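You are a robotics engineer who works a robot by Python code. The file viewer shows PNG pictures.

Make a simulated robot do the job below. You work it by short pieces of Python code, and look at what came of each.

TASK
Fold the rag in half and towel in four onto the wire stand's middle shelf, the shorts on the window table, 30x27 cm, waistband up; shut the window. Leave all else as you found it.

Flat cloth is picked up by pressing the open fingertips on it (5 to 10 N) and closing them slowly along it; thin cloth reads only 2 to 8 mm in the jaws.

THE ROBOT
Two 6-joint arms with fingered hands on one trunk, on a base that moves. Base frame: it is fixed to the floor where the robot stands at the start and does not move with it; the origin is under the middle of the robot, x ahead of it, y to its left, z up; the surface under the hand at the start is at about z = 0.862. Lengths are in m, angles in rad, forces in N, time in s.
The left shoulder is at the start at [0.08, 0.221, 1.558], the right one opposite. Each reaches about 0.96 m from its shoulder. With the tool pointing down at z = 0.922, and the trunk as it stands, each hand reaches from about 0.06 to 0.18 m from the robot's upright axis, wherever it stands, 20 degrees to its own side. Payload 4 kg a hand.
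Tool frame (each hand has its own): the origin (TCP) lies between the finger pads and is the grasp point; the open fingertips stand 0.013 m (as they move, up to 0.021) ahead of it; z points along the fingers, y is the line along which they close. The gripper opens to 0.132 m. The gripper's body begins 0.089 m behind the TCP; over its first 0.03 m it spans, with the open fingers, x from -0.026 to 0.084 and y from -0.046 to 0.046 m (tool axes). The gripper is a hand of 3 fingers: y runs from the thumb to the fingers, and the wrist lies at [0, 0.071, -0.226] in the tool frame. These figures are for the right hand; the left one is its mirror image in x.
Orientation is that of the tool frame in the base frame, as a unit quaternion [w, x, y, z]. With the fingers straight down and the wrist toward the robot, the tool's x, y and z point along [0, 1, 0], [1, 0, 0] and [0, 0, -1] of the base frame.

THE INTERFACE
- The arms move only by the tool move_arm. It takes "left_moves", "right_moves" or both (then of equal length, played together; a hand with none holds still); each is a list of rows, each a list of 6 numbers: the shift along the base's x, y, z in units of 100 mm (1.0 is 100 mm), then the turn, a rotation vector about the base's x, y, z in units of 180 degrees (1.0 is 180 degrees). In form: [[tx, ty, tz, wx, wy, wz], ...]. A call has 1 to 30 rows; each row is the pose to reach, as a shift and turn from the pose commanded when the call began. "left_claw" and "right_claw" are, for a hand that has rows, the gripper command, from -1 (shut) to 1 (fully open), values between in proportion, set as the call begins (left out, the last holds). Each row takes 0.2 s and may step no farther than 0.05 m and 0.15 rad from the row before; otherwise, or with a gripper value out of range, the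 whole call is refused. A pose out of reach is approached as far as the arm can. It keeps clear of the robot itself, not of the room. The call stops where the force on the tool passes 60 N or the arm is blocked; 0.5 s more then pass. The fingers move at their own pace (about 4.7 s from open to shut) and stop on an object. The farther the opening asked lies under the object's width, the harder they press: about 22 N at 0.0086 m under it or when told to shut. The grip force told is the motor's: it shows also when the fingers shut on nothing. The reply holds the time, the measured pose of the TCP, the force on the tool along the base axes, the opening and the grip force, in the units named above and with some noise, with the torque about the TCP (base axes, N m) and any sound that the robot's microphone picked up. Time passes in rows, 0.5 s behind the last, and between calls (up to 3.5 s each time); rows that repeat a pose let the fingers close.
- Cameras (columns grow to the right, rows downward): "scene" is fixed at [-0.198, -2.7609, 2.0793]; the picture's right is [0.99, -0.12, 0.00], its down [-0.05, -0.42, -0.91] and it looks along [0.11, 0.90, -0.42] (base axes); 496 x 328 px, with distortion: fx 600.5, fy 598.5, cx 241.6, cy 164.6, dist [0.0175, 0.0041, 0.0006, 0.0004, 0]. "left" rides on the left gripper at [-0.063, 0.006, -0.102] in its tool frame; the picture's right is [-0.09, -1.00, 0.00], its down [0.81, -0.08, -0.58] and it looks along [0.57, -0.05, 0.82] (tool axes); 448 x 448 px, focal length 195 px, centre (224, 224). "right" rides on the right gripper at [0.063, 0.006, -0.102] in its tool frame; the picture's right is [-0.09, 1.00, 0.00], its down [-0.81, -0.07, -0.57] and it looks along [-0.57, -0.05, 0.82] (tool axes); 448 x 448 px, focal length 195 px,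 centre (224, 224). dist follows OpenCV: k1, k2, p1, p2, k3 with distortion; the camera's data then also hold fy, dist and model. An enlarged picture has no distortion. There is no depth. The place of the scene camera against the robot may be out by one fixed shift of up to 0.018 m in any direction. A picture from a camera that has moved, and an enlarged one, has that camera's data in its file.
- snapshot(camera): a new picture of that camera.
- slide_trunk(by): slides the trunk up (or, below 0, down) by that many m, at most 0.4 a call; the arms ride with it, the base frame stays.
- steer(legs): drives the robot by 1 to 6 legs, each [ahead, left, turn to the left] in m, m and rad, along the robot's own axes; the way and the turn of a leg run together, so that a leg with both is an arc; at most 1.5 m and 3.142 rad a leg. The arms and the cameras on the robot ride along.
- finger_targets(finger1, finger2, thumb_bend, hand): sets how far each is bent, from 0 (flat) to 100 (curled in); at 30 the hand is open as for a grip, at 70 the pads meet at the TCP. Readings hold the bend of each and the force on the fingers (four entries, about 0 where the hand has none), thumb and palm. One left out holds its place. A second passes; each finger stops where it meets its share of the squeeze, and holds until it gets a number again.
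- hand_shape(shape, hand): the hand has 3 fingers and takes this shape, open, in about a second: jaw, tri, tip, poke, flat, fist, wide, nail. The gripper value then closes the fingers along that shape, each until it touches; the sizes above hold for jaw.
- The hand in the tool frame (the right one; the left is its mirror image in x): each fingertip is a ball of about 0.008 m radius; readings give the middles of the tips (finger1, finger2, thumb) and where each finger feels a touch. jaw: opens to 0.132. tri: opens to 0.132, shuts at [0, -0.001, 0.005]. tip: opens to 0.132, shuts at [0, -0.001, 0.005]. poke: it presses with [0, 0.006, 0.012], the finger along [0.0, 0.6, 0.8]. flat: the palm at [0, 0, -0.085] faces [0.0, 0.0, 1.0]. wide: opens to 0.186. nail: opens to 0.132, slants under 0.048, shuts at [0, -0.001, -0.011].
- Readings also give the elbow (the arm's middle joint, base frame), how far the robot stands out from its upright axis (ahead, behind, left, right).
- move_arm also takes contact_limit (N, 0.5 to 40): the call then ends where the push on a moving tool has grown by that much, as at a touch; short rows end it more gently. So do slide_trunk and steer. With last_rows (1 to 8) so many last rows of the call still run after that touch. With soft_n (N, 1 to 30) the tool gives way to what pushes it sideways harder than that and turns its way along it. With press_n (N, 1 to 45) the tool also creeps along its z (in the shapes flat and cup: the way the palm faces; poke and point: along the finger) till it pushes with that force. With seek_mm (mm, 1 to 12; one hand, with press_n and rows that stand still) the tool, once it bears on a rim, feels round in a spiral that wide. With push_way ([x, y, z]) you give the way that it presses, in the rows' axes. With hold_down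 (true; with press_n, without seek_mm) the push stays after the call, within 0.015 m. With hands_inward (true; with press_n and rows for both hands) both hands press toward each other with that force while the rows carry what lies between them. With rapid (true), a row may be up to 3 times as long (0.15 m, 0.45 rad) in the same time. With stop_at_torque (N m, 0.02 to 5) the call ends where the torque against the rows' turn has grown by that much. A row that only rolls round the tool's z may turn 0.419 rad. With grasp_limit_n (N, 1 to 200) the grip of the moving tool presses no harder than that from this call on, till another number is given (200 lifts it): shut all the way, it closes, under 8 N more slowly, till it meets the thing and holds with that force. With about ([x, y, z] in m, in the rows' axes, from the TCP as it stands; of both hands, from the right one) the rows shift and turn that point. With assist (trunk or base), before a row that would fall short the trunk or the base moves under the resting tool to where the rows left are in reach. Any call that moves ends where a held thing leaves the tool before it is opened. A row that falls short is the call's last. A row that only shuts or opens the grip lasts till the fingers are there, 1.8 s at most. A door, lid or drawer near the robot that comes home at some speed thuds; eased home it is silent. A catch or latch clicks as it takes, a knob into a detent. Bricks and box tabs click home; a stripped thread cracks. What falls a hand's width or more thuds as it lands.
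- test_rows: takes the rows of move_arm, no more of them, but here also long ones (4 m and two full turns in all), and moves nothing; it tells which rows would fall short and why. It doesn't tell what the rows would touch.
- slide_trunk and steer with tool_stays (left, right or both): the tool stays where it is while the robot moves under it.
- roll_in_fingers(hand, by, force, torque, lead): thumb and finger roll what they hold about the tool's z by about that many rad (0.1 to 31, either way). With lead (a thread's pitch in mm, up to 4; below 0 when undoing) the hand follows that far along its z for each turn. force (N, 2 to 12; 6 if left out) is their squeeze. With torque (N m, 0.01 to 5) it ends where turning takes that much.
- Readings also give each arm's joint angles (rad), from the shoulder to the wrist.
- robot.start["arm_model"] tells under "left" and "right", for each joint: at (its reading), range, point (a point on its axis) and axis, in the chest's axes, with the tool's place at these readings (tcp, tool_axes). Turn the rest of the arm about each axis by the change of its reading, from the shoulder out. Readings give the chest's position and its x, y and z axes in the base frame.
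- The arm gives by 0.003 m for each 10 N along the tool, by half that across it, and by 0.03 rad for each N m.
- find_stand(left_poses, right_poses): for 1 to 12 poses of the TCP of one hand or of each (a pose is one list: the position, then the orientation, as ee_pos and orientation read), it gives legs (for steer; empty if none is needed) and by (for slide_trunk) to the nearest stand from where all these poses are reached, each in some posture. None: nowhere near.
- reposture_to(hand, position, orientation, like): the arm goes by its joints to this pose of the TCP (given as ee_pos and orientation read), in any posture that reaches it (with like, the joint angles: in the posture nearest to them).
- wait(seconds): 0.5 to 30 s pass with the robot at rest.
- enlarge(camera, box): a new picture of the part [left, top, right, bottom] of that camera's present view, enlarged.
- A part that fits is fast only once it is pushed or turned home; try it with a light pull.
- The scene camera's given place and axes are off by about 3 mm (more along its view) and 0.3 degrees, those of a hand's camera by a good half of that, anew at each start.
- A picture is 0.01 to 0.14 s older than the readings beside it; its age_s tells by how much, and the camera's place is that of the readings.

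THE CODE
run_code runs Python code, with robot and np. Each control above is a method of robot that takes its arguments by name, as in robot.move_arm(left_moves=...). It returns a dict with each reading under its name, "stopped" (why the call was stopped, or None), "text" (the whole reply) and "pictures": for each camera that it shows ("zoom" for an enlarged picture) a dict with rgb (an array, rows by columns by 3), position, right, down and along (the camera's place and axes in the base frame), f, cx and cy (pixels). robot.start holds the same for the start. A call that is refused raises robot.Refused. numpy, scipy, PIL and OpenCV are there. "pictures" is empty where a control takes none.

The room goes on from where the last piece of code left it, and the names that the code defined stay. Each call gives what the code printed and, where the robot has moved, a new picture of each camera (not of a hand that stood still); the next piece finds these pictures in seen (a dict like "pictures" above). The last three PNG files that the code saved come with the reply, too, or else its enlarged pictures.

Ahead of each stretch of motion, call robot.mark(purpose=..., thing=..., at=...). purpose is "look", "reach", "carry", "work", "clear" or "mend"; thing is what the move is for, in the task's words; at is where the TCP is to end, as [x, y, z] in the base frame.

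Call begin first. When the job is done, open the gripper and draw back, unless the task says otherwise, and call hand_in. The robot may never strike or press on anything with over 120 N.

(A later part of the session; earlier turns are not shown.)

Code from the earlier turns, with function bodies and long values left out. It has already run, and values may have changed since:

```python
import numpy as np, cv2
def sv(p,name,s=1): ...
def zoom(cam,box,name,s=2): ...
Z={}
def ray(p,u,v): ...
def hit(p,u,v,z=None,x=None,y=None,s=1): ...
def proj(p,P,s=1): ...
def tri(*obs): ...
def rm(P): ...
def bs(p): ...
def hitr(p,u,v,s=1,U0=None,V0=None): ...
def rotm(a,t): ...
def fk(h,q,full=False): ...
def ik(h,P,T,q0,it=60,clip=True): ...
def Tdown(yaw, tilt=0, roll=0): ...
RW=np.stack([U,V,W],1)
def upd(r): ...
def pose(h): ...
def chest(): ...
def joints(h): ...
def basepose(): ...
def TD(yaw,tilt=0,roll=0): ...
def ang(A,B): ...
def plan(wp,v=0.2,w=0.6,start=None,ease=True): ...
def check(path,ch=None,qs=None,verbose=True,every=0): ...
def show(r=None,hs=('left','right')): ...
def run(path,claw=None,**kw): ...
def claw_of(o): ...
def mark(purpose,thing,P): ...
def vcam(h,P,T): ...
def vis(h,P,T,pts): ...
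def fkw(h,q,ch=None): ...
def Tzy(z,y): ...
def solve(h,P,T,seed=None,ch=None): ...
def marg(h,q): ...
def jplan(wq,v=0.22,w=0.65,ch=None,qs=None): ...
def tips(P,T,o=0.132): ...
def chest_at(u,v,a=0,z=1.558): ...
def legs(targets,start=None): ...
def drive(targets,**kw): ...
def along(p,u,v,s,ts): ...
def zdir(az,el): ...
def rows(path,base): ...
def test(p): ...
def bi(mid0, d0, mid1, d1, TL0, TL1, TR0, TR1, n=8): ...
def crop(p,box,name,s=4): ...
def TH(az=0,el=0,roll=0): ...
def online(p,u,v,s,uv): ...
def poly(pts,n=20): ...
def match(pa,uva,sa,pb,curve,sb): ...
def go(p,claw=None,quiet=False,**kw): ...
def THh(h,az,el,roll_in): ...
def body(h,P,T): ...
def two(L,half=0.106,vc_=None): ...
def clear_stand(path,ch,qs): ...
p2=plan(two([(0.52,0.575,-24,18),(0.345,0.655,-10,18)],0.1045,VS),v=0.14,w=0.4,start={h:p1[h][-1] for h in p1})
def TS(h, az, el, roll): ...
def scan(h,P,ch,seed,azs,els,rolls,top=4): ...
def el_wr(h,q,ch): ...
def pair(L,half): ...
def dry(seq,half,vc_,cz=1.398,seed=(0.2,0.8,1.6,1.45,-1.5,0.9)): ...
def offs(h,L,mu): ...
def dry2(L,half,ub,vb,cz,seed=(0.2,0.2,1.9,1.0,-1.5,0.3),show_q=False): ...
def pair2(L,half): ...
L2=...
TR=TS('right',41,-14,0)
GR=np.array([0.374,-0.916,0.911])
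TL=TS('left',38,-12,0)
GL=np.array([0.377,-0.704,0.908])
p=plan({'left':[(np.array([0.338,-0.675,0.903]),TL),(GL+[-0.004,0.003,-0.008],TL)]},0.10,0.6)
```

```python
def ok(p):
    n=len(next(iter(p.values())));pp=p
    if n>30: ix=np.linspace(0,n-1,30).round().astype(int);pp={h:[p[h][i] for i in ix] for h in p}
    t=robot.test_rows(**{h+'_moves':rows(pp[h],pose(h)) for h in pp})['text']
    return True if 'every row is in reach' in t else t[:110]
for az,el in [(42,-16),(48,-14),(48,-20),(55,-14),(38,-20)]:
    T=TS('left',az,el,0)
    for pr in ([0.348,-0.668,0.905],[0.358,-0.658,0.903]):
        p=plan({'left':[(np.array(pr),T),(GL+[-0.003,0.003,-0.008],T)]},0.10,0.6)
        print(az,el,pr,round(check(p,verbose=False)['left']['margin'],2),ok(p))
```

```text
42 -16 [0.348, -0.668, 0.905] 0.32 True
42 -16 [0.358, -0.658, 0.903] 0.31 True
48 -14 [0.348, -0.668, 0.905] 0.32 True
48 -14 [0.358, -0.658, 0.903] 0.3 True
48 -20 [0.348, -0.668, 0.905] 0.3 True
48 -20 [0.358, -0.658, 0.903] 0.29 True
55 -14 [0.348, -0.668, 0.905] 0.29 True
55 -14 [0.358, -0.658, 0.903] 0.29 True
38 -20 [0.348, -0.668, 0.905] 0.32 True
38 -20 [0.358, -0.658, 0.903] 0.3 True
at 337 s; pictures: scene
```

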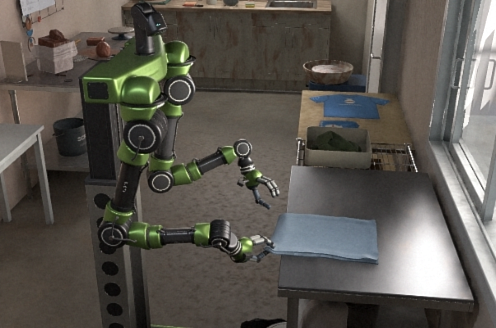

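```python
TL=TS('left',44,-15,0)
mark('reach','towel',GL)
p=plan({'left':[(np.array([0.348,-0.664,0.903]),TL),(GL+[-0.003,0.003,-0.008],TL)]},0.10,0.6)
r=go(p,{'left':claw_of(0.065)})
r=run({'left':[(GL+[-0.002,0.002,-0.004],TL)]+[(GL,TL)]*10},{'left':-1});show(hs=['left'])
Z['l']=zoom('left',[112,80,336,304],'a.png',2)
L2=[(0.372,-0.82,0.97,3,(41,-10,14),(40,-10,14)),(0.372,-0.822,1.06,1,(42,-2,42),(36,-1,42)),(0.365,-0.824,1.15,0,(41,8,70),(35,8,70))]
p2=plan(pair2(L2,0.113),0.12,0.6);check(p2);print(ok(p2))
```

```text
left 7 rows worst 0.0000 margin 0.31 jump 0.10 q [ 0.279 -0.311  1.981  0.531 -1.368 -1.075] elbow [-0.1   -0.657  1.029] wrist [ 0.23  -0.562  1.027]
t 339.1 stopped None base [-0.1   -0.86  -0.002] chest z 1.3979
left [ 0.374 -0.702  0.9  ] z [ 0.695 -0.671 -0.26 ] y [ 0.185 -0.183  0.966] F [-0.634 -0.773  0.2  ] open 0.065 grip 0.1 ff [0.0, 0.0, 0.0, 0.0, 0.1, 0.0] q [ 0.279 -0.323  1.995  0.529 -1.365 -1.08 ]
t 341.8 stopped None base [-0.1   -0.86  -0.002] chest z 1.3979
left [ 0.377 -0.704  0.909] z [ 0.693 -0.673 -0.26 ] y [ 0.184 -0.184  0.966] F [-0.88  -1.451  0.3  ] open 0.0 grip 21.8 ff [0.0, 0.0, 0.1, 0.1, 0.0, 0.0] q [ 0.269 -0.316  2.016  0.524 -1.384 -1.056]
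left 13 rows worst 0.0000 margin 0.24 jump 0.11 q [ 0.423 -0.256  2.281  1.52  -1.724  0.088] elbow [-0.078 -0.659  1.026] wrist [ 0.217 -0.527  1.143]
right 13 rows worst 0.0000 margin 0.29 jump 0.11 q [ 0.22  -0.247  2.273  1.478 -1.637  0.096] elbow [-0.078 -1.065  1.025] wrist [ 0.237 -1.136  1.143]
True
at 342 s; pictures: scene, left, a.png
```

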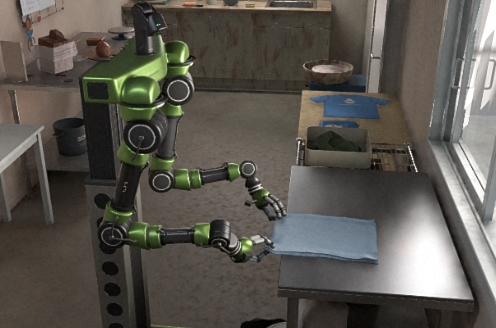

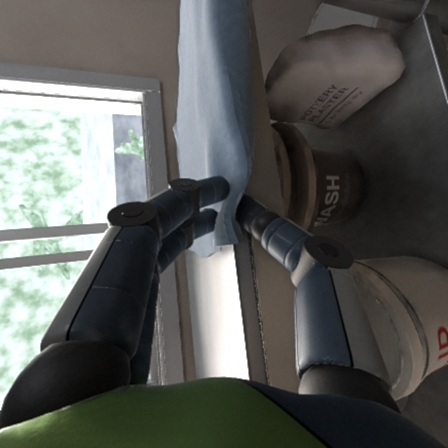

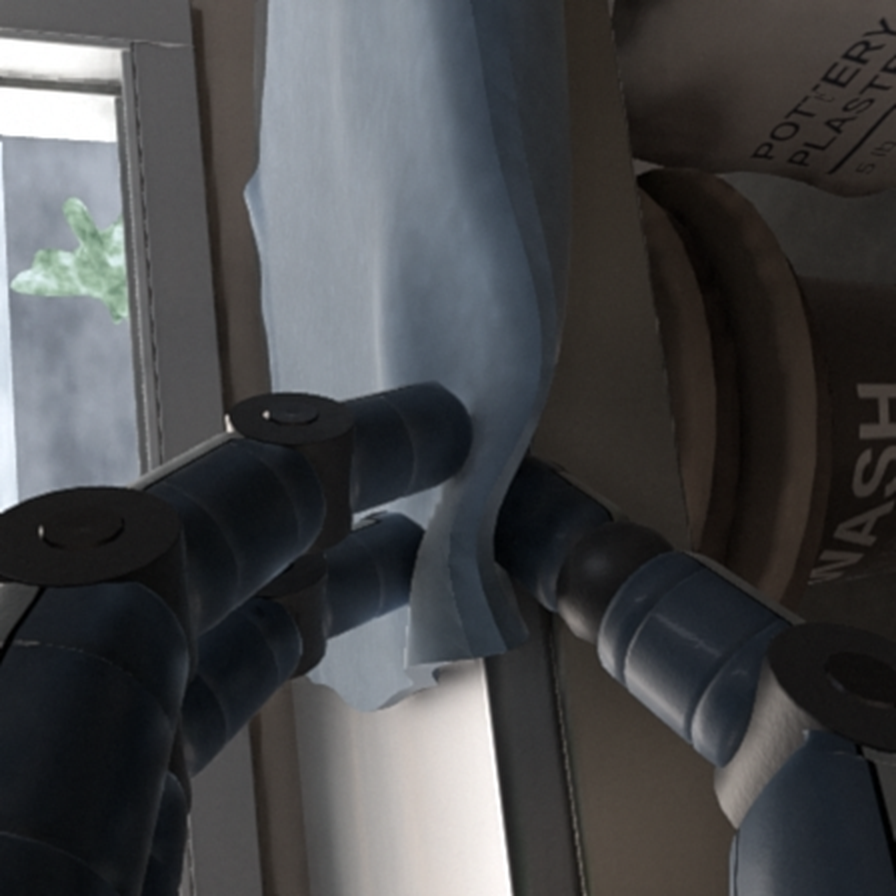

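```python
mark('work','towel',[0.365,-0.937,1.15])
r=go(p2,quiet=True)
Z['s']=zoom('scene',[250,165,400,275],'c.png',2)
```

```text
t 345.3 stopped None base [-0.1   -0.86  -0.002] chest z 1.3979
left [ 0.365 -0.711  1.149] z [ 0.815 -0.564  0.132] y [0.498 0.799 0.338] F [-0.248 -1.09  -0.4  ] open 0.0004 grip 22.0 ff [0.1, 0.1, 0.1, 0.0, 0.1, 0.1] q [ 0.428 -0.271  2.299  1.518 -1.726  0.091]
right [ 0.365 -0.937  1.15 ] z [0.746 0.651 0.142] y [ 0.579 -0.739  0.345] F [3.281 1.318 2.   ] open 0.0 grip 21.7 ff [0.0, 0.0, 0.1, 0.0, 0.0, 0.0] q [ 0.225 -0.258  2.286  1.48  -1.642  0.086]
at 346 s; pictures: scene, right, left, c.png
```

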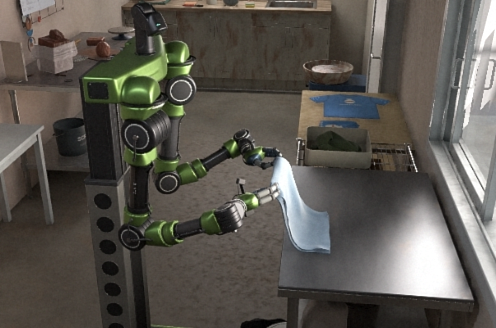

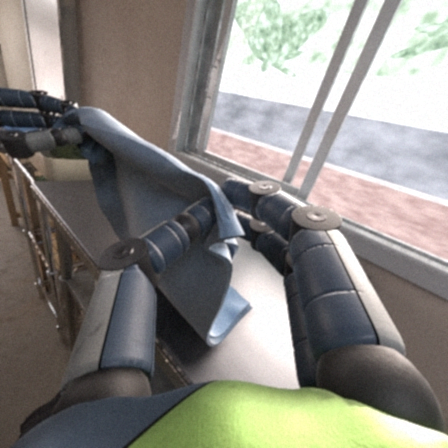

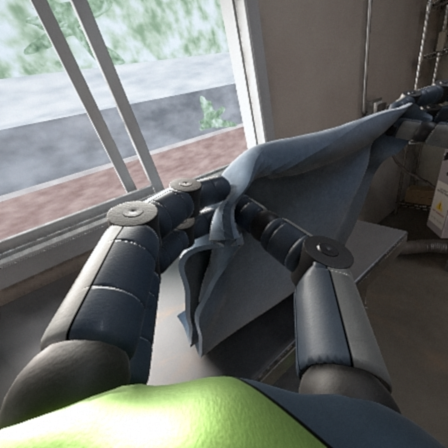

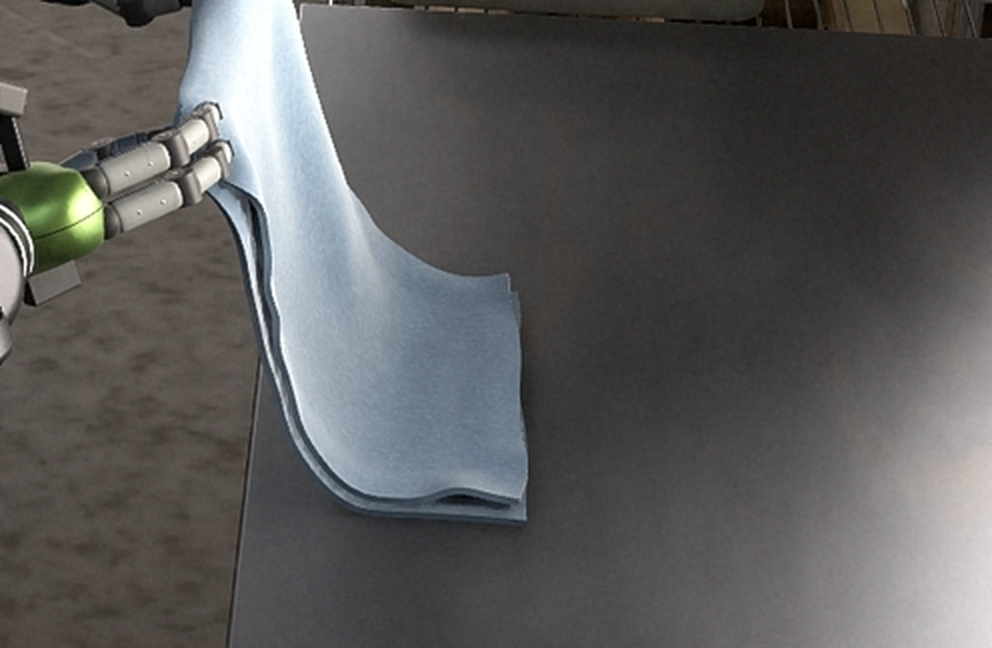

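```python
print('far',[rm(hit(Z['s'],*uv,z=z_,s=2)) for uv,z_ in [((509,273),0.92),((518,294),0.906),((527,519),0.906),((521,497),0.915),((521,390),0.91)]])
print('side',[rm(hit(Z['s'],*uv,z=z_,s=2)) for uv,z_ in [((400,517),0.906),((460,517),0.906)]])
```

```text
far [array([ 0.551, -0.657,  0.92 ]), array([ 0.557, -0.66 ,  0.906]), array([ 0.56 , -0.93 ,  0.906]), array([ 0.556, -0.92 ,  0.915]), array([ 0.558, -0.789,  0.91 ])]
side [array([ 0.485, -0.937,  0.906]), array([ 0.52 , -0.932,  0.906])]
at 346 s; pictures: none, as the robot has not moved
```

```python
L2=[(0.343,-0.806,1.15,0,(42,9,72),(33,9,72)),(0.342,-0.80,1.095,0,(41,3,78),(32,2,78)),(0.385,-0.798,1.07,0,(38,-10,86),(30,-10,86)),(0.45,-0.796,1.015,0,(33,-27,100),(28,-27,100)),(0.515,-0.796,0.95,0,(28,-46,116),(27,-46,116))]
p2=plan(pair2(L2,0.113),0.11,0.55);check(p2);o_=ok(p2);print(o_)
if o_ is True:
    mark('work','towel',[0.515,-0.909,0.95])
    r=go(p2,quiet=True)
    Z['s']=zoom('scene',[255,185,375,275],'c.png',2)
    Z['l']=zoom('left',[0,0,448,448],'a.png',2);Z['r']=zoom('right',[0,0,448,448],'b.png',2)
```

```text
left 16 rows worst 0.0000 margin 0.21 jump 0.12 q [ 0.218  0.113  1.743  1.159 -1.48   1.186] elbow [ 0.054 -0.618  1.03 ] wrist [ 0.384 -0.545  1.091]
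right 16 rows worst 0.0002 margin 0.26 jump 0.14 q [-0.068  0.096  1.764  1.059 -1.251  1.306] elbow [ 0.049 -1.072  1.029] wrist [ 0.387 -1.049  1.091]
True
t 349.5 stopped None base [-0.1   -0.86  -0.002] chest z 1.398
left [ 0.515 -0.683  0.95 ] z [ 0.623 -0.317 -0.715] y [ 0.126  0.943 -0.309] F [-0.897 -4.749 -0.4  ] open 0.0006 grip 21.7 ff [0.0, 0.0, 0.0, 0.1, 0.0, 0.0] q [ 0.222  0.096  1.766  1.168 -1.478  1.185]
right [ 0.515 -0.908  0.95 ] z [ 0.61   0.328 -0.721] y [ 0.143 -0.941 -0.306] F [1.303 3.51  0.9  ] open 0.0 grip 22.0 ff [0.0, 0.0, 0.0, 0.1, 0.0, 0.1] q [-0.07   0.082  1.785  1.059 -1.251  1.314]
at 350 s; pictures: scene, right, left, c.png, a.png, b.png
```

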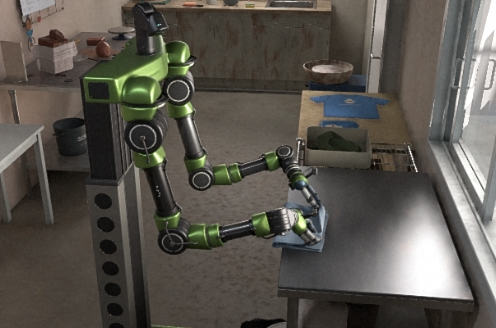

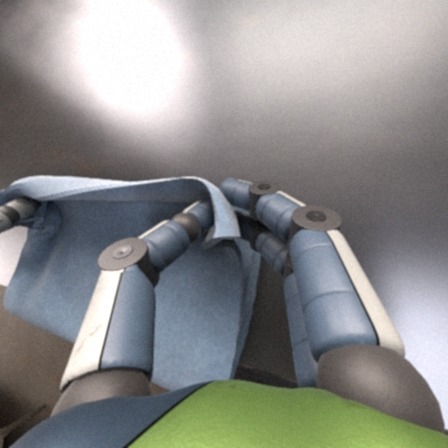

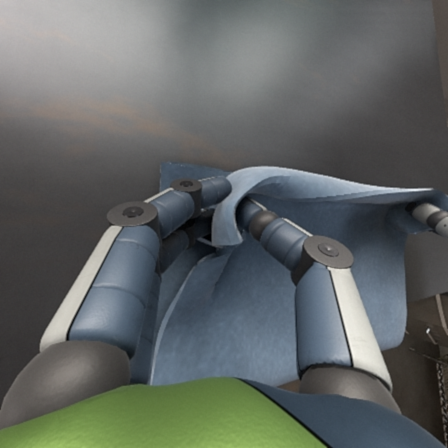

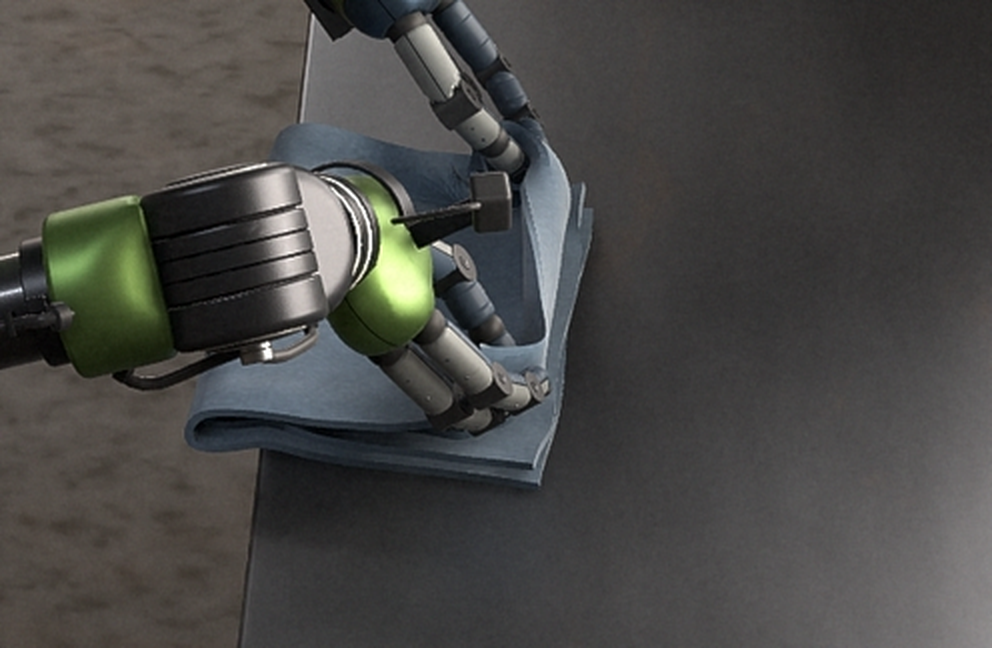

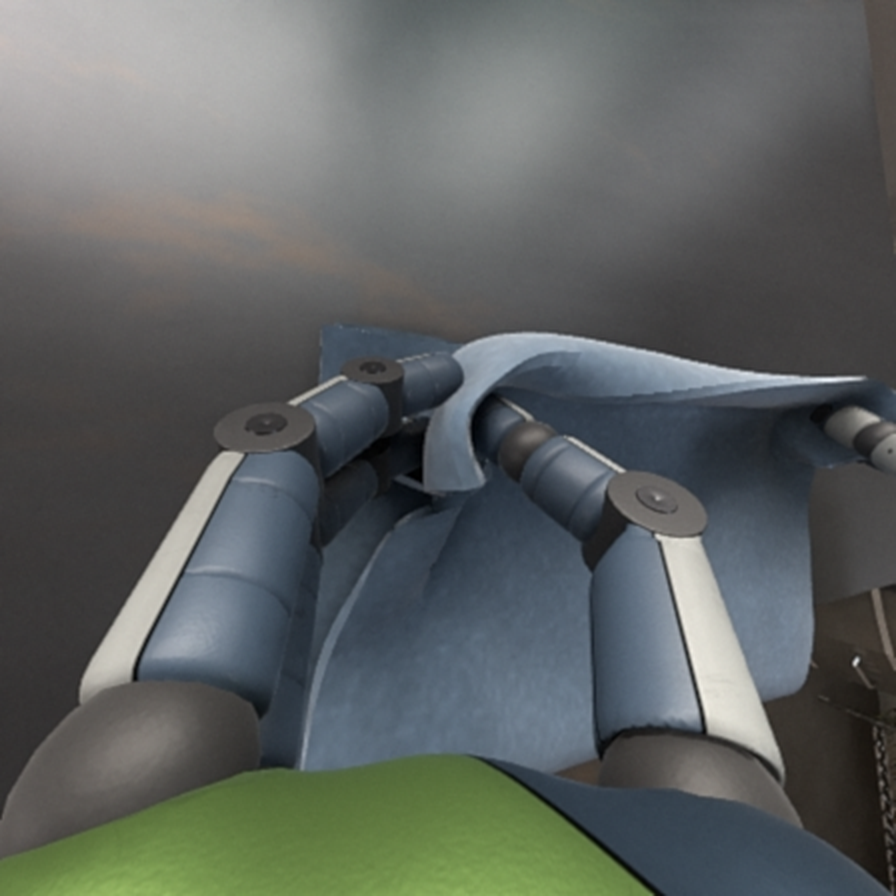

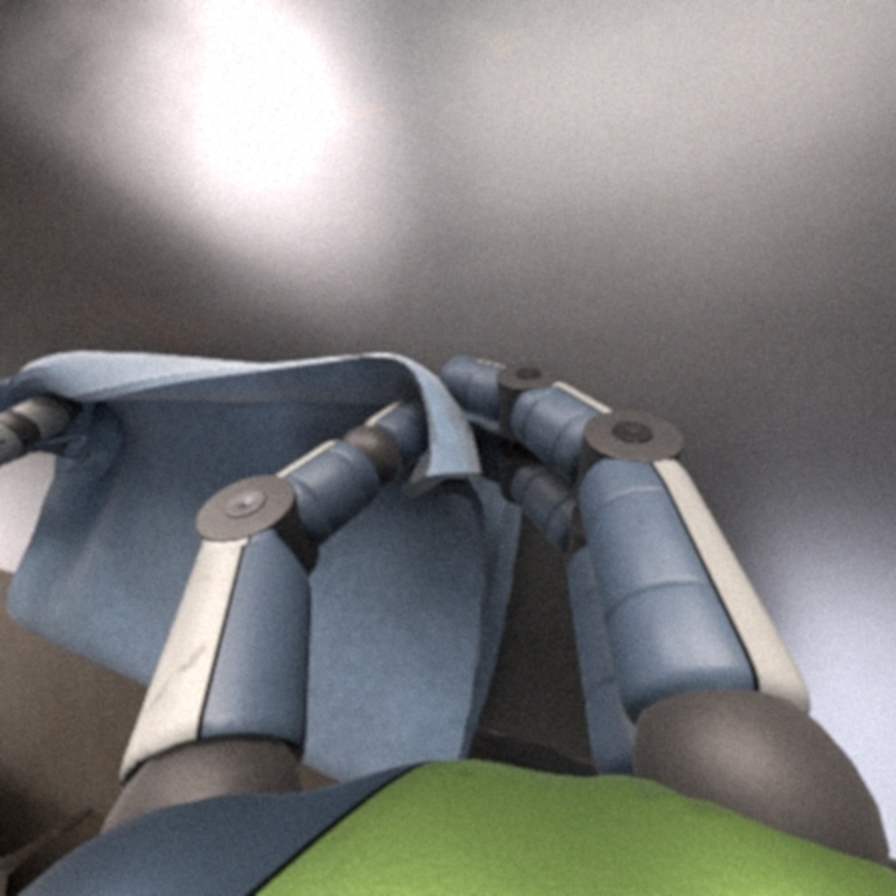

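```python
FL=rm(hit(Z['s'],593,208,z=0.906,s=2));FR=rm(hit(Z['s'],541,484,z=0.906,s=2));print(FL,FR,np.degrees(np.arctan2(FL[0]-FR[0],FL[1]-FR[1])))
print('L cam',rm(hit(Z['l'],322,324,z=0.915,s=2)))
print('2nd layer',rm(hit(Z['s'],584,183,z=0.92,s=2)),rm(hit(Z['s'],534,465,z=0.913,s=2)))
print('right side',[rm(hit(Z['s'],*uv,z=0.906,s=2)) for uv in [(265,448),(400,467)]])
print('nose R',hitr(Z['s'],185,432,2,V0=-0.925),'top R',[hitr(Z['s'],*uv,2,V0=-0.93) for uv in [(215,410),(300,418),(400,423)]])
print('nose L',hitr(Z['s'],277,140,2,V0=-0.655),'top L',[hitr(Z['s'],*uv,2,V0=-0.66) for uv in [(300,125),(380,137),(460,153)]])
P,res=tri((Z['r'],10,610,2),(Z['s'],280,135,2));print('nose L tri',rm(P),res)
P,res=tri((Z['l'],808,690,2),(Z['s'],187,425,2));print('nose R tri',rm(P),res)
P,res=tri((Z['r'],455,476,2),(Z['s'],480,347,2));print('held corner R',rm(P),res)
```

```text
[ 0.557 -0.652  0.906] [ 0.529 -0.928  0.906] 5.806680598487397
L cam [ 0.557 -0.65   0.915]
2nd layer [ 0.551 -0.65   0.92 ] [ 0.525 -0.922  0.913]
right side [array([ 0.393, -0.912,  0.906]), array([ 0.46 , -0.921,  0.906])]
nose R [ 0.354 -0.925  0.921] top R [array([ 0.369, -0.93 ,  0.938]), array([ 0.41 , -0.93 ,  0.936]), array([ 0.459, -0.93 ,  0.937])]
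nose L [ 0.384 -0.655  0.938] top L [array([ 0.396, -0.66 ,  0.951]), array([ 0.44 , -0.66 ,  0.947]), array([ 0.483, -0.66 ,  0.94 ])]
nose L tri [ 0.386 -0.599  0.917] [0.0056, 0.0056]
nose R tri [ 0.357 -0.916  0.917] [0.0032, 0.0032]
held corner R [ 0.497 -0.921  0.977] [0.002, 0.002]
at 350 s; pictures: none, as the robot has not moved
```

```python
wp=pair2([(0.518,-0.787,0.947,5.8,(28,-46,116),(29,-46,116))],0.113)
mark('work','towel',wp['right'][0][0])
p=plan(wp,0.05,0.4);r=go(p,quiet=True)
cur={h:wp[h][0] for h in wp}
mark('clear','towel',[0.33,-0.93,0.96])
r=run({h:[cur[h]]*6 for h in cur},{h:claw_of(0.065) for h in cur})
Z['s']=zoom('scene',[255,185,375,275],'c.png',2)
L3=[(0.492,-0.786,0.985,5,(30,-42,108),(29,-42,108)),(0.44,-0.788,1.02,4,(36,-25,65),(30,-21,65)),(0.365,-0.79,0.995,3,(38,-18,15),(34,-17,15)),(0.335,-0.79,0.955,3,(38,-24,3),(38,-26,3))]
p3=plan(pair2(L3,0.135),0.16,0.7);check(p3);print(ok(p3))
```

```text
t 350.8 stopped None base [-0.1   -0.86  -0.002] chest z 1.3979
left [ 0.529 -0.675  0.947] z [ 0.567 -0.394 -0.723] y [ 0.25   0.919 -0.305] F [-1.799 -5.691 -0.4  ] open 0.0004 grip 21.8 ff [0.0, 0.0, 0.1, 0.0, 0.1, 0.0] q [ 0.255  0.202  1.628  1.206 -1.625  1.101]
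right [ 0.507 -0.9    0.947] z [ 0.645  0.265 -0.717] y [ 0.05  -0.951 -0.306] F [2.102 3.191 0.9  ] open 0.0 grip 22.0 ff [0.0, 0.0, 0.0, 0.0, 0.0, 0.0] q [-0.131  0.031  1.838  0.979 -1.119  1.396]
left 18 rows worst 0.0000 margin 0.05 jump 0.15 q [ 0.382 -0.304  2.244  0.394 -1.757 -0.955] elbow [-0.094 -0.664  1.029] wrist [ 0.215 -0.54   1.117]
right 18 rows worst 0.0000 margin 0.23 jump 0.13 q [-0.223 -0.436  2.318  0.2   -1.473 -0.333] elbow [-0.144 -1.104  1.042] wrist [ 0.185 -1.03   1.111]
True
at 353 s; pictures: scene, right, left, c.png
```

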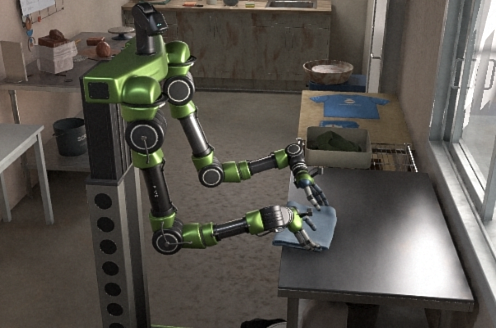

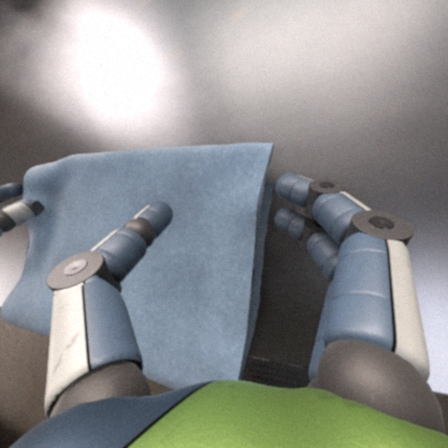

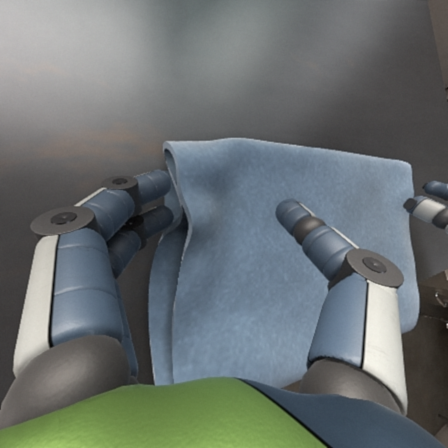

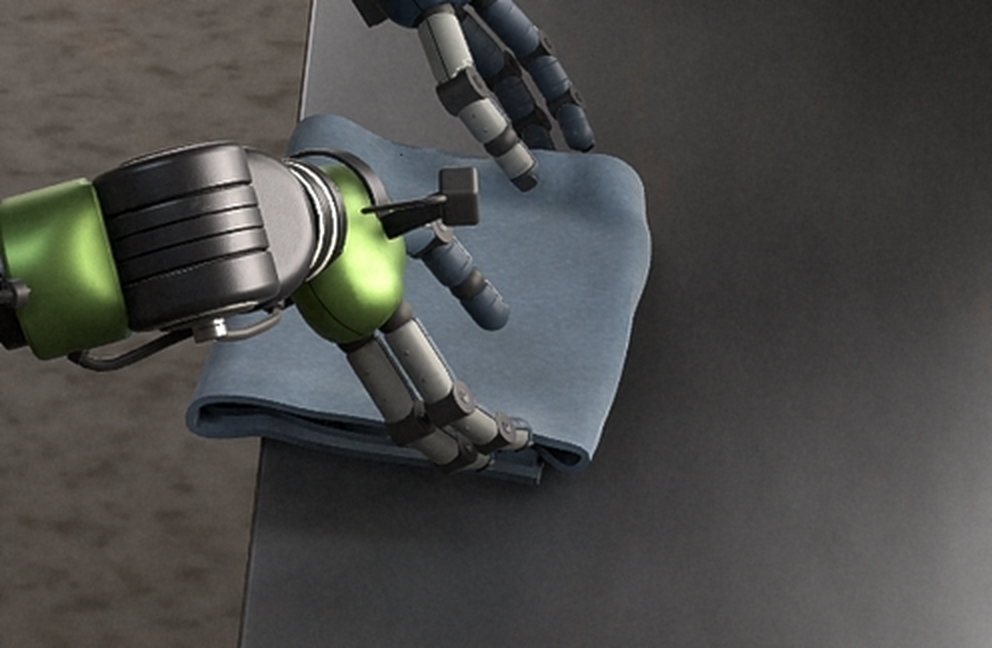

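```python
print('top far',[rm(hit(Z['s'],*uv,z=z_,s=2)) for uv,z_ in [((591,460),0.92),((620,370),0.922),((651,255),0.925),((642,185),0.93)]])
print('bottom R',rm(hit(Z['s'],541,484,z=0.906,s=2)))
Z['l']=zoom('left',[112,80,448,416],'a.png',2);Z['r']=zoom('right',[0,80,336,416],'b.png',2)
P,res=tri((seen['right'],272,143),(Z['s'],590,447,2));print('top corner R',rm(P),res)
P,res=tri((seen['left'],411,163),(Z['s'],590,447,2));print('top corner R',rm(P),res)
P,res=tri((seen['left'],164,143),(seen['right'],25,172));print('top corner L',rm(P),res)
for h in ('left','right'): print(h,tips(*pose(h),0.065))
```

```text
top far [array([ 0.552, -0.926,  0.92 ]), array([ 0.567, -0.844,  0.922]), array([ 0.585, -0.732,  0.925]), array([ 0.581, -0.666,  0.93 ])]
bottom R [ 0.529 -0.928  0.906]
top corner R [ 0.551 -0.93   0.93 ] [0.0003, 0.0003]
top corner R [ 0.552 -0.928  0.929] [0.0011, 0.0011]
top corner L [ 0.576 -0.647  0.936] [0.0025, 0.0025]
left [[ 0.533 -0.638  0.924]
 [ 0.552 -0.638  0.939]
 [ 0.521 -0.712  0.957]]
right [[ 0.52  -0.94   0.938]
 [ 0.502 -0.936  0.923]
 [ 0.506 -0.861  0.956]]
at 353 s; pictures: a.png, b.png
```

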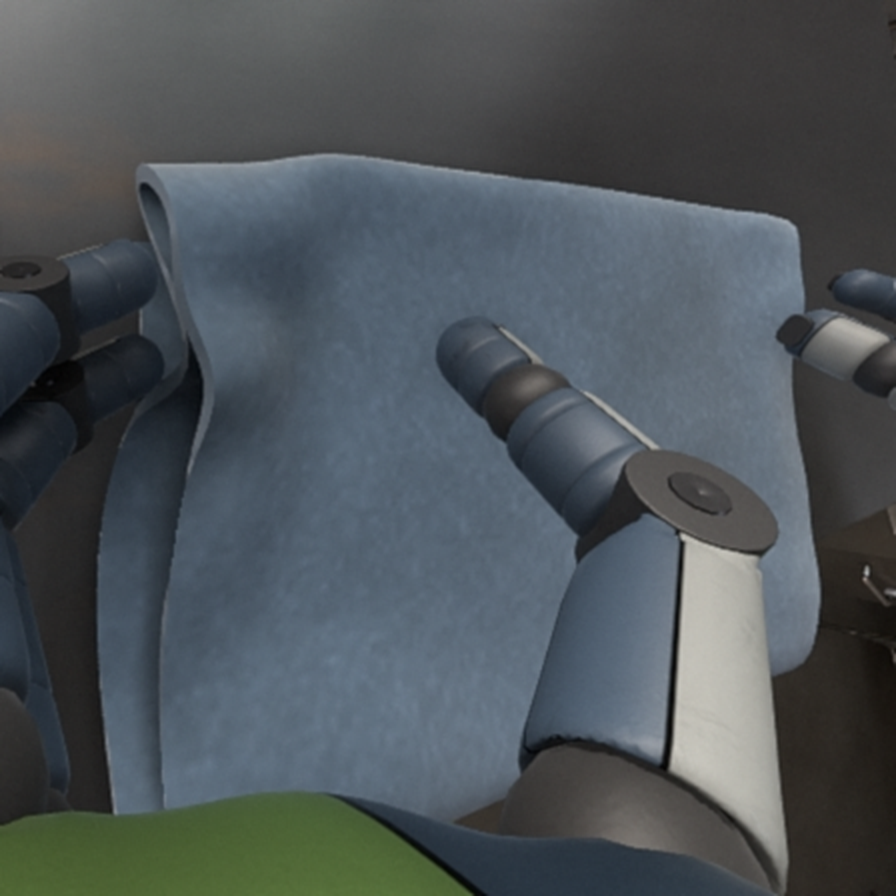

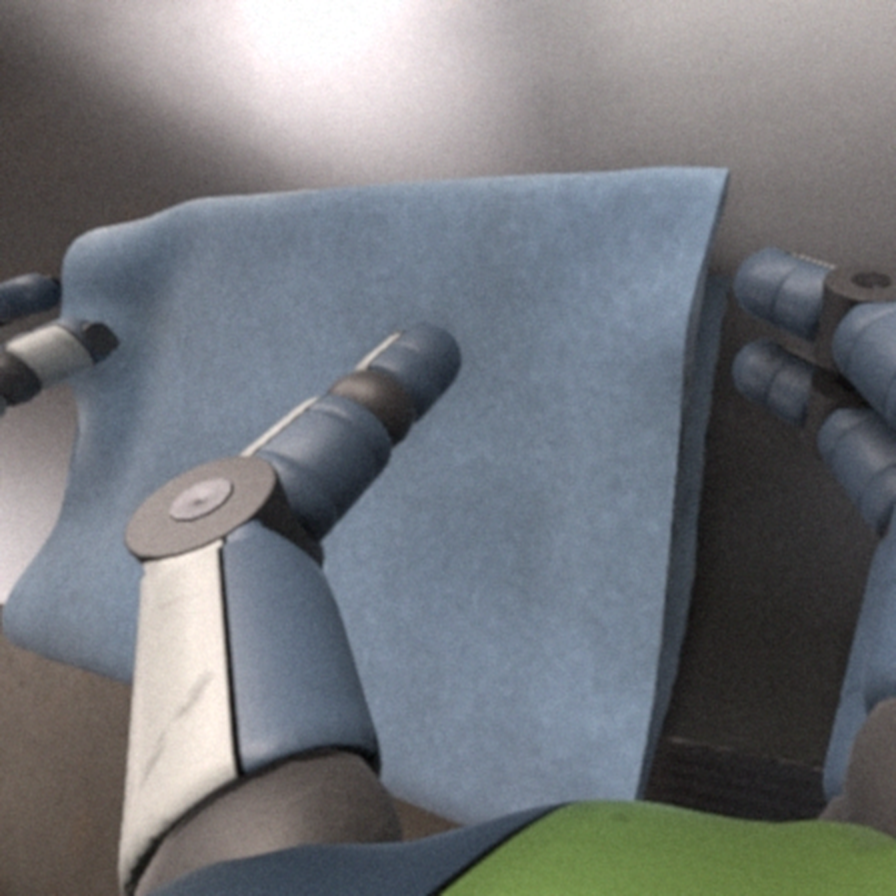

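```python
Tt={'left':rotm([0,0,1],-0.08)@TS('left',28,-38,78),'right':rotm([0,0,1],-0.08)@TS('right',32,-40,78)}
def by_thumb(h,X): return np.array(X)-Tt[h]@np.array([0,-0.0405,0.004])
A0={'left':[0.537,-0.700,0.952],'right':[0.512,-0.876,0.950]}
A1={'left':[0.538,-0.700,0.932],'right':[0.513,-0.876,0.930]}
A2={'left':[0.505,-0.698,0.932],'right':[0.493,-0.874,0.930]}
p=plan({h:[(by_thumb(h,A[h]),Tt[h]) for A in (A0,A1)] for h in Tt},0.06,0.6)
check(p);print(ok(p))
for h in Tt: print(h,tips(*p[h][-1],0.065))
mark('work','towel',by_thumb('right',A2['right']))
r=go(p,quiet=True,contact_limit=6)
F0={h:RW.T@np.array(r[h+'_ft_force']) for h in Tt}
p=plan({h:[(by_thumb(h,A2[h]),Tt[h])] for h in Tt},0.03,0.6)
r=go(p,quiet=True)
Z['s']=zoom('scene',[255,185,375,275],'c.png',2)
Z['l']=zoom('left',[0,0,448,448],'a.png',2);Z['r']=zoom('right',[0,0,448,448],'b.png',2)
```

```text
left 9 rows worst 0.0001 margin 0.19 jump 0.10 q [ 0.239  0.312  1.48   0.981 -1.792  0.456] elbow [ 0.124 -0.599  1.053] wrist [ 0.456 -0.519  1.092]
right 9 rows worst 0.0001 margin 0.44 jump 0.10 q [-0.068  0.182  1.67   0.89  -1.537  0.752] elbow [ 0.082 -1.07   1.036] wrist [ 0.42  -1.047  1.095]
True
left [[ 0.585 -0.633  0.935]
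 [ 0.595 -0.645  0.954]
 [ 0.538 -0.7    0.932]]
right [[ 0.565 -0.935  0.951]
 [ 0.554 -0.947  0.933]
 [ 0.513 -0.876  0.93 ]]
t 355.4 stopped None base [-0.1   -0.86  -0.002] chest z 1.398
left [ 0.561 -0.667  0.941] z [ 0.66  -0.429 -0.616] y [0.637 0.755 0.156] F [-0.395 -1.332 -0.3  ] open 0.0653 grip 0.0 ff [0.0, 0.1, 0.0, 0.1, 0.0, 0.0] q [ 0.243  0.302  1.497  0.99  -1.803  0.463]
right [ 0.533 -0.91   0.939] z [ 0.682  0.35  -0.642] y [ 0.568 -0.806  0.164] F [ 1.865 -0.47   1.3  ] open 0.0655 grip 0.0 ff [0.2, 0.0, 0.1, 0.1, 0.1, 0.1] q [-0.072  0.169  1.695  0.885 -1.536  0.757]
t 357.3 stopped None base [-0.1   -0.86  -0.002] chest z 1.3979
left [ 0.529 -0.666  0.941] z [ 0.664 -0.423 -0.616] y [0.635 0.755 0.167] F [-0.151 -1.066 -0.4  ] open 0.0653 grip 0.0 ff [0.0, 0.0, 0.1, 0.0, 0.0, 0.1] q [ 0.262  0.218  1.62   0.99  -1.833  0.478]
right [ 0.514 -0.909  0.939] z [ 0.682  0.349 -0.642] y [ 0.567 -0.808  0.163] F [ 2.327 -0.254  1.1  ] open 0.0653 grip 0.1 ff [0.0, 0.0, 0.0, 0.1, 0.1, 0.0] q [-0.077  0.12   1.754  0.881 -1.539  0.771]
at 357 s; pictures: scene, right, left, c.png, a.png, b.png
```

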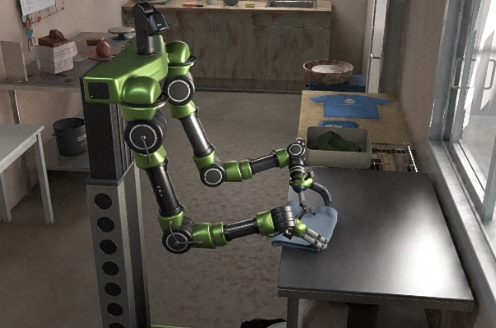

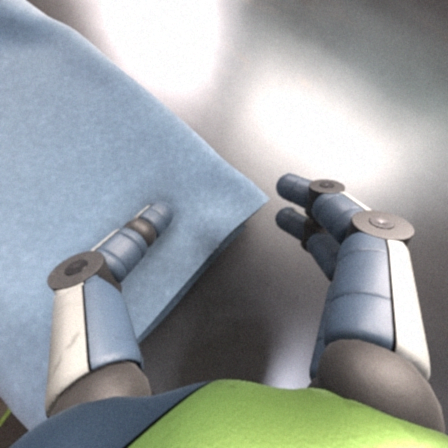

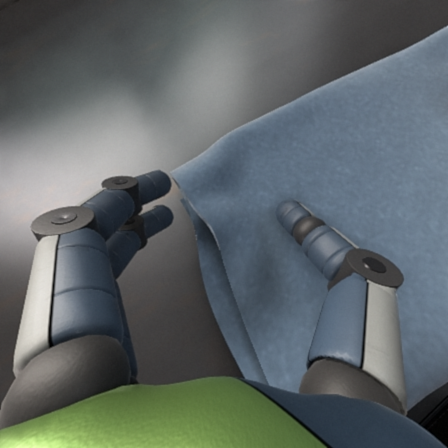

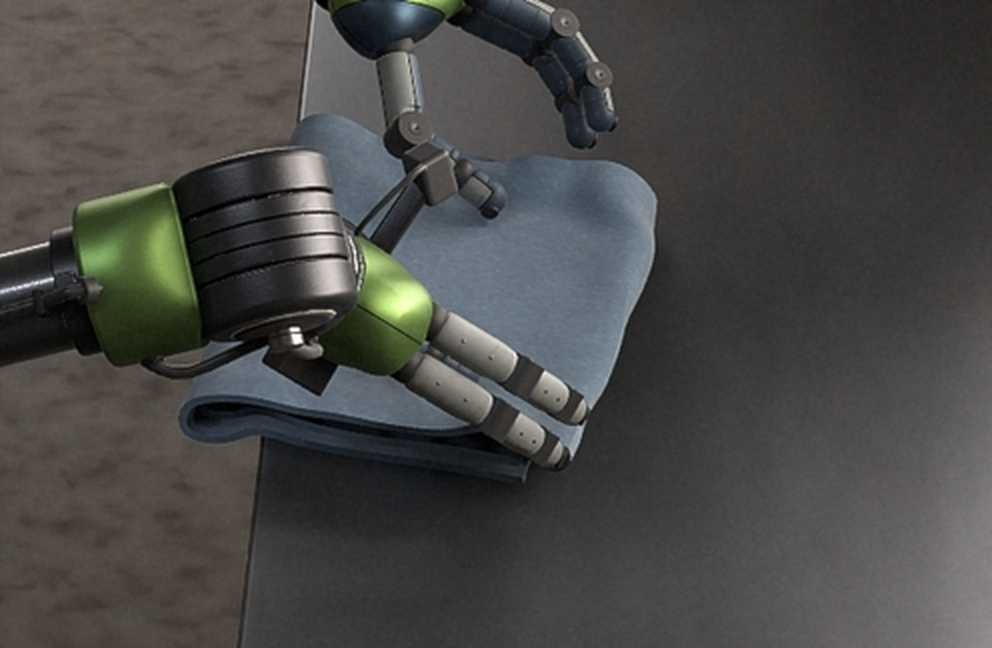

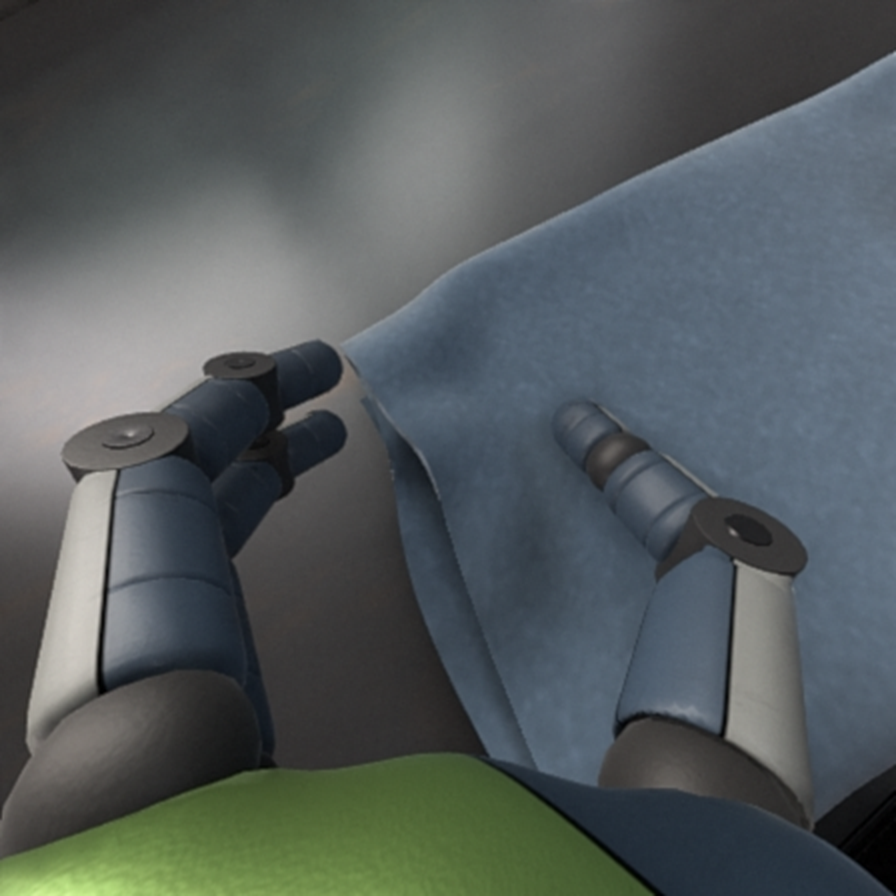

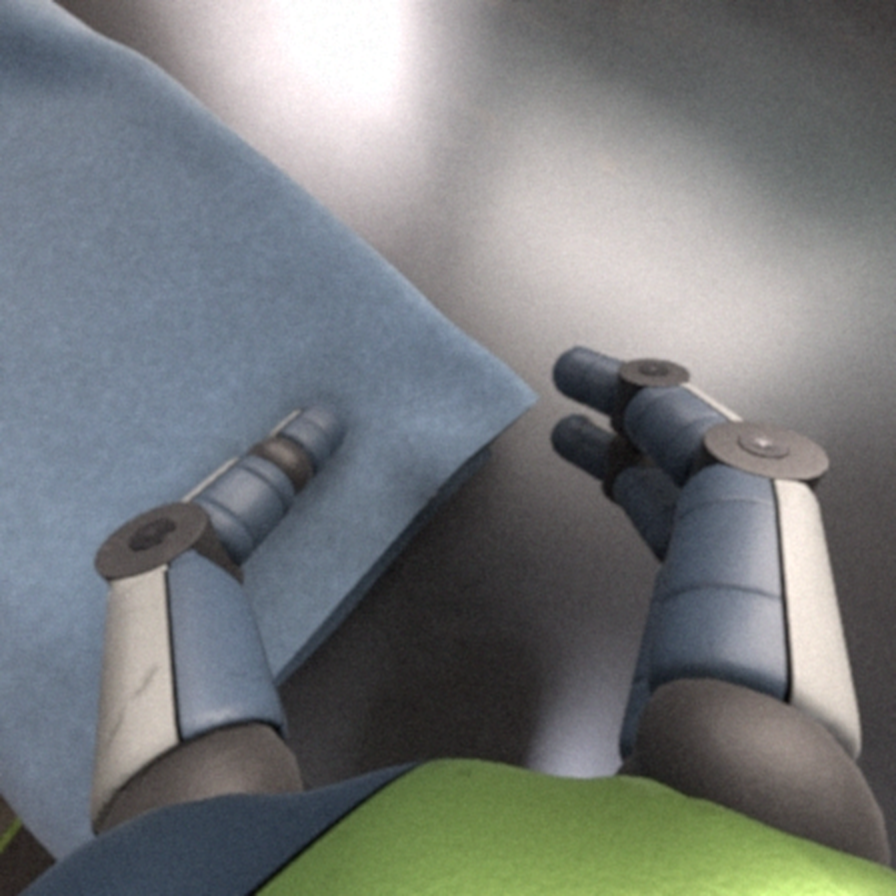

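```python
T0=dict(Tt)
Tt={'left':rotm([0,0,1],-0.04)@TS('left',27,-35,78),'right':T0['right']}
B1={'left':[0.504,-0.698,0.924],'right':[0.493,-0.874,0.926]}
B2={'left':[0.465,-0.699,0.924],'right':[0.482,-0.875,0.926]}
p=plan({h:[(by_thumb(h,A[h]),Tt[h]) for A in (B1,B2)] for h in Tt},0.035,0.4)
mark('work','towel',by_thumb('left',B2['left']))
r=go(p,contact_limit=10)
Z['s']=zoom('scene',[255,185,375,275],'c.png',2)
```

```text
left 8 rows worst 0.0001 margin 0.21 jump 0.05 q [ 0.291  0.073  1.747  1.017 -1.775  0.455] elbow [ 0.039 -0.617  1.027] wrist [ 0.366 -0.519  1.075]
right 8 rows worst 0.0000 margin 0.47 jump 0.02 q [-0.076  0.1    1.763  0.888 -1.537  0.765] elbow [ 0.052 -1.071  1.029] wrist [ 0.389 -1.046  1.091]
t 359.8 stopped None base [-0.1   -0.86  -0.002] chest z 1.3979
left [ 0.486 -0.665  0.933] z [ 0.716 -0.401 -0.572] y [0.581 0.796 0.169] F [ 0.309 -1.263  0.   ] open 0.0642 grip 0.1 ff [0.0, 0.1, 0.0, 0.1, 0.0, 0.1] q [ 0.293  0.063  1.763  1.019 -1.777  0.457]
right [ 0.502 -0.909  0.936] z [ 0.677  0.354 -0.645] y [ 0.568 -0.809  0.152] F [ 1.768 -0.494  1.1  ] open 0.0651 grip 0.0 ff [0.1, 0.0, 0.0, 0.0, 0.0, 0.0] q [-0.077  0.093  1.778  0.89  -1.543  0.777]
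at 360 s; pictures: scene, right, left, c.png
```

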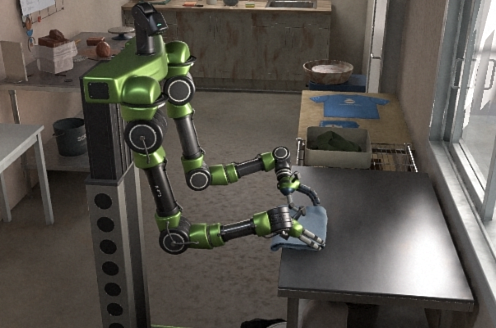

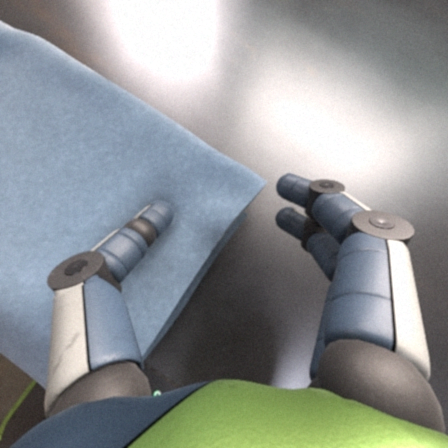

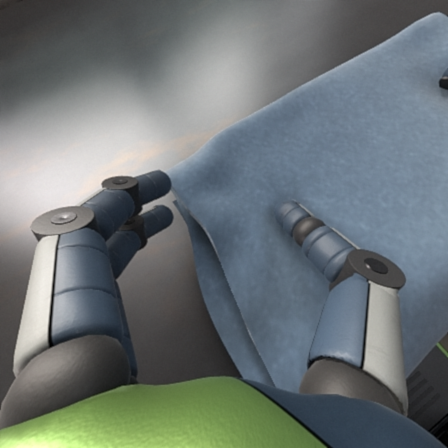

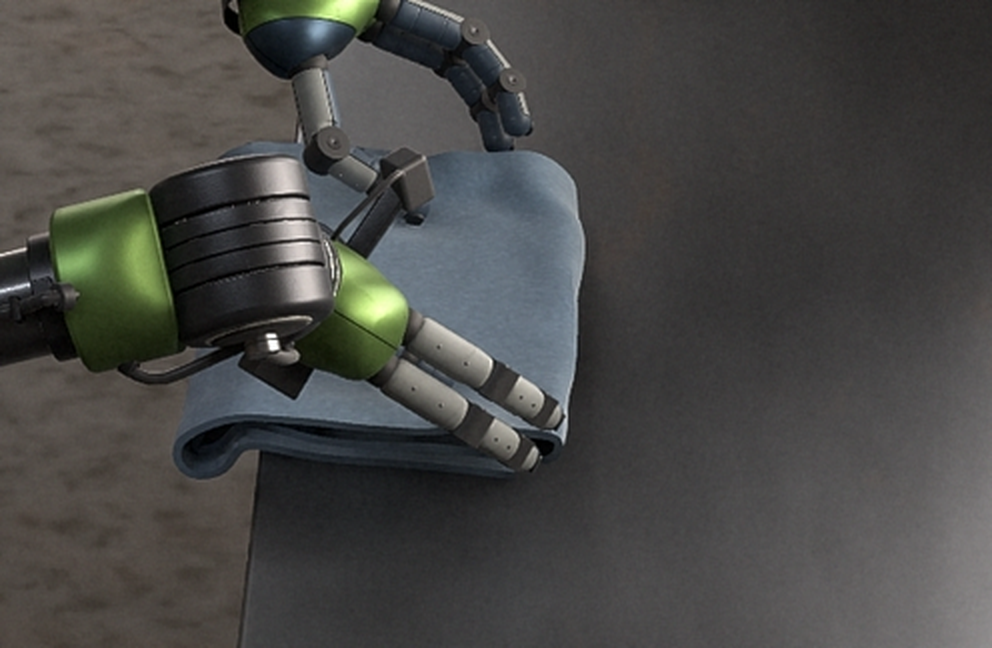

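```python
cur={h:pose(h) for h in ('left','right')}
w2=two([(0.43,1.0,-16,0)],0.115,-0.845)
wp={h:[(cur[h][0]+[-0.004,0,0.03],cur[h][1])]+w2[h] for h in cur}
p=plan(wp,0.18,0.7);check(p);o_=ok(p);print(o_)
for h in p: print(h,min(tips(P,T,0.075)[:,2].min() for P,T in p[h][3:]))
if o_ is True:
    mark('reach','towel',[0.36,-0.90,1.0])
    r=go(p,{h:claw_of(0.075) for h in cur},quiet=True)
    r=drive([(-0.17,-0.803,0)]);show()
    Z['s']=zoom('scene',[255,185,375,275],'c.png',2)
    Z['l']=zoom('left',[0,0,448,448],'a.png',2);Z['r']=zoom('right',[0,0,448,448],'b.png',2)
```

```text
left 11 rows worst 0.0000 margin 0.19 jump 0.16 q [-0.354 -0.246  2.236 -0.197 -1.43   0.325] elbow [-0.075 -0.616  1.025] wrist [ 0.233 -0.73   1.13 ]
right 11 rows worst 0.0000 margin 0.35 jump 0.13 q [-0.428 -0.223  2.216 -0.235 -1.448  0.391] elbow [-0.065 -1.096  1.024] wrist [ 0.233 -0.96   1.13 ]
True
left 0.9551600434115385
right 0.9551600434115384
t 362.5 stopped None base [-0.1   -0.86  -0.002] chest z 1.3979
left [ 0.429 -0.731  1.   ] z [ 0.96   0.002 -0.28 ] y [ 0.28  -0.004  0.96 ] F [-0.24   0.559 -0.7  ] open 0.0748 grip 0.2 ff [0.0, 0.0, 0.0, 0.1, 0.0, 0.1] q [-0.361 -0.253  2.248 -0.202 -1.438  0.33 ]
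right [ 0.43  -0.961  1.   ] z [ 0.961  0.005 -0.276] y [0.276 0.005 0.961] F [3.108 0.761 1.6  ] open 0.076 grip 0.1 ff [0.0, 0.0, 0.0, 0.1, 0.0, 0.0] q [-0.431 -0.234  2.227 -0.237 -1.447  0.387]
t 364.4 stopped None base [-0.173 -0.8    0.002] chest z 1.3979
left [ 0.359 -0.673  0.999] z [ 0.96   0.004 -0.281] y [ 0.281 -0.003  0.96 ] F [-0.434  0.511 -0.7  ] open 0.0748 grip 0.1 ff [0.0, 0.0, 0.0, 0.1, 0.0, 0.0] q [-0.36  -0.255  2.246 -0.201 -1.436  0.328]
right [ 0.36  -0.903  0.999] z [ 0.962  0.006 -0.274] y [0.274 0.003 0.962] F [3.035 0.64  1.3  ] open 0.076 grip 0.0 ff [0.0, 0.1, 0.0, 0.1, 0.0, 0.0] q [-0.431 -0.232  2.227 -0.237 -1.447  0.389]
at 364 s; pictures: scene, right, left, c.png, a.png, b.png
```

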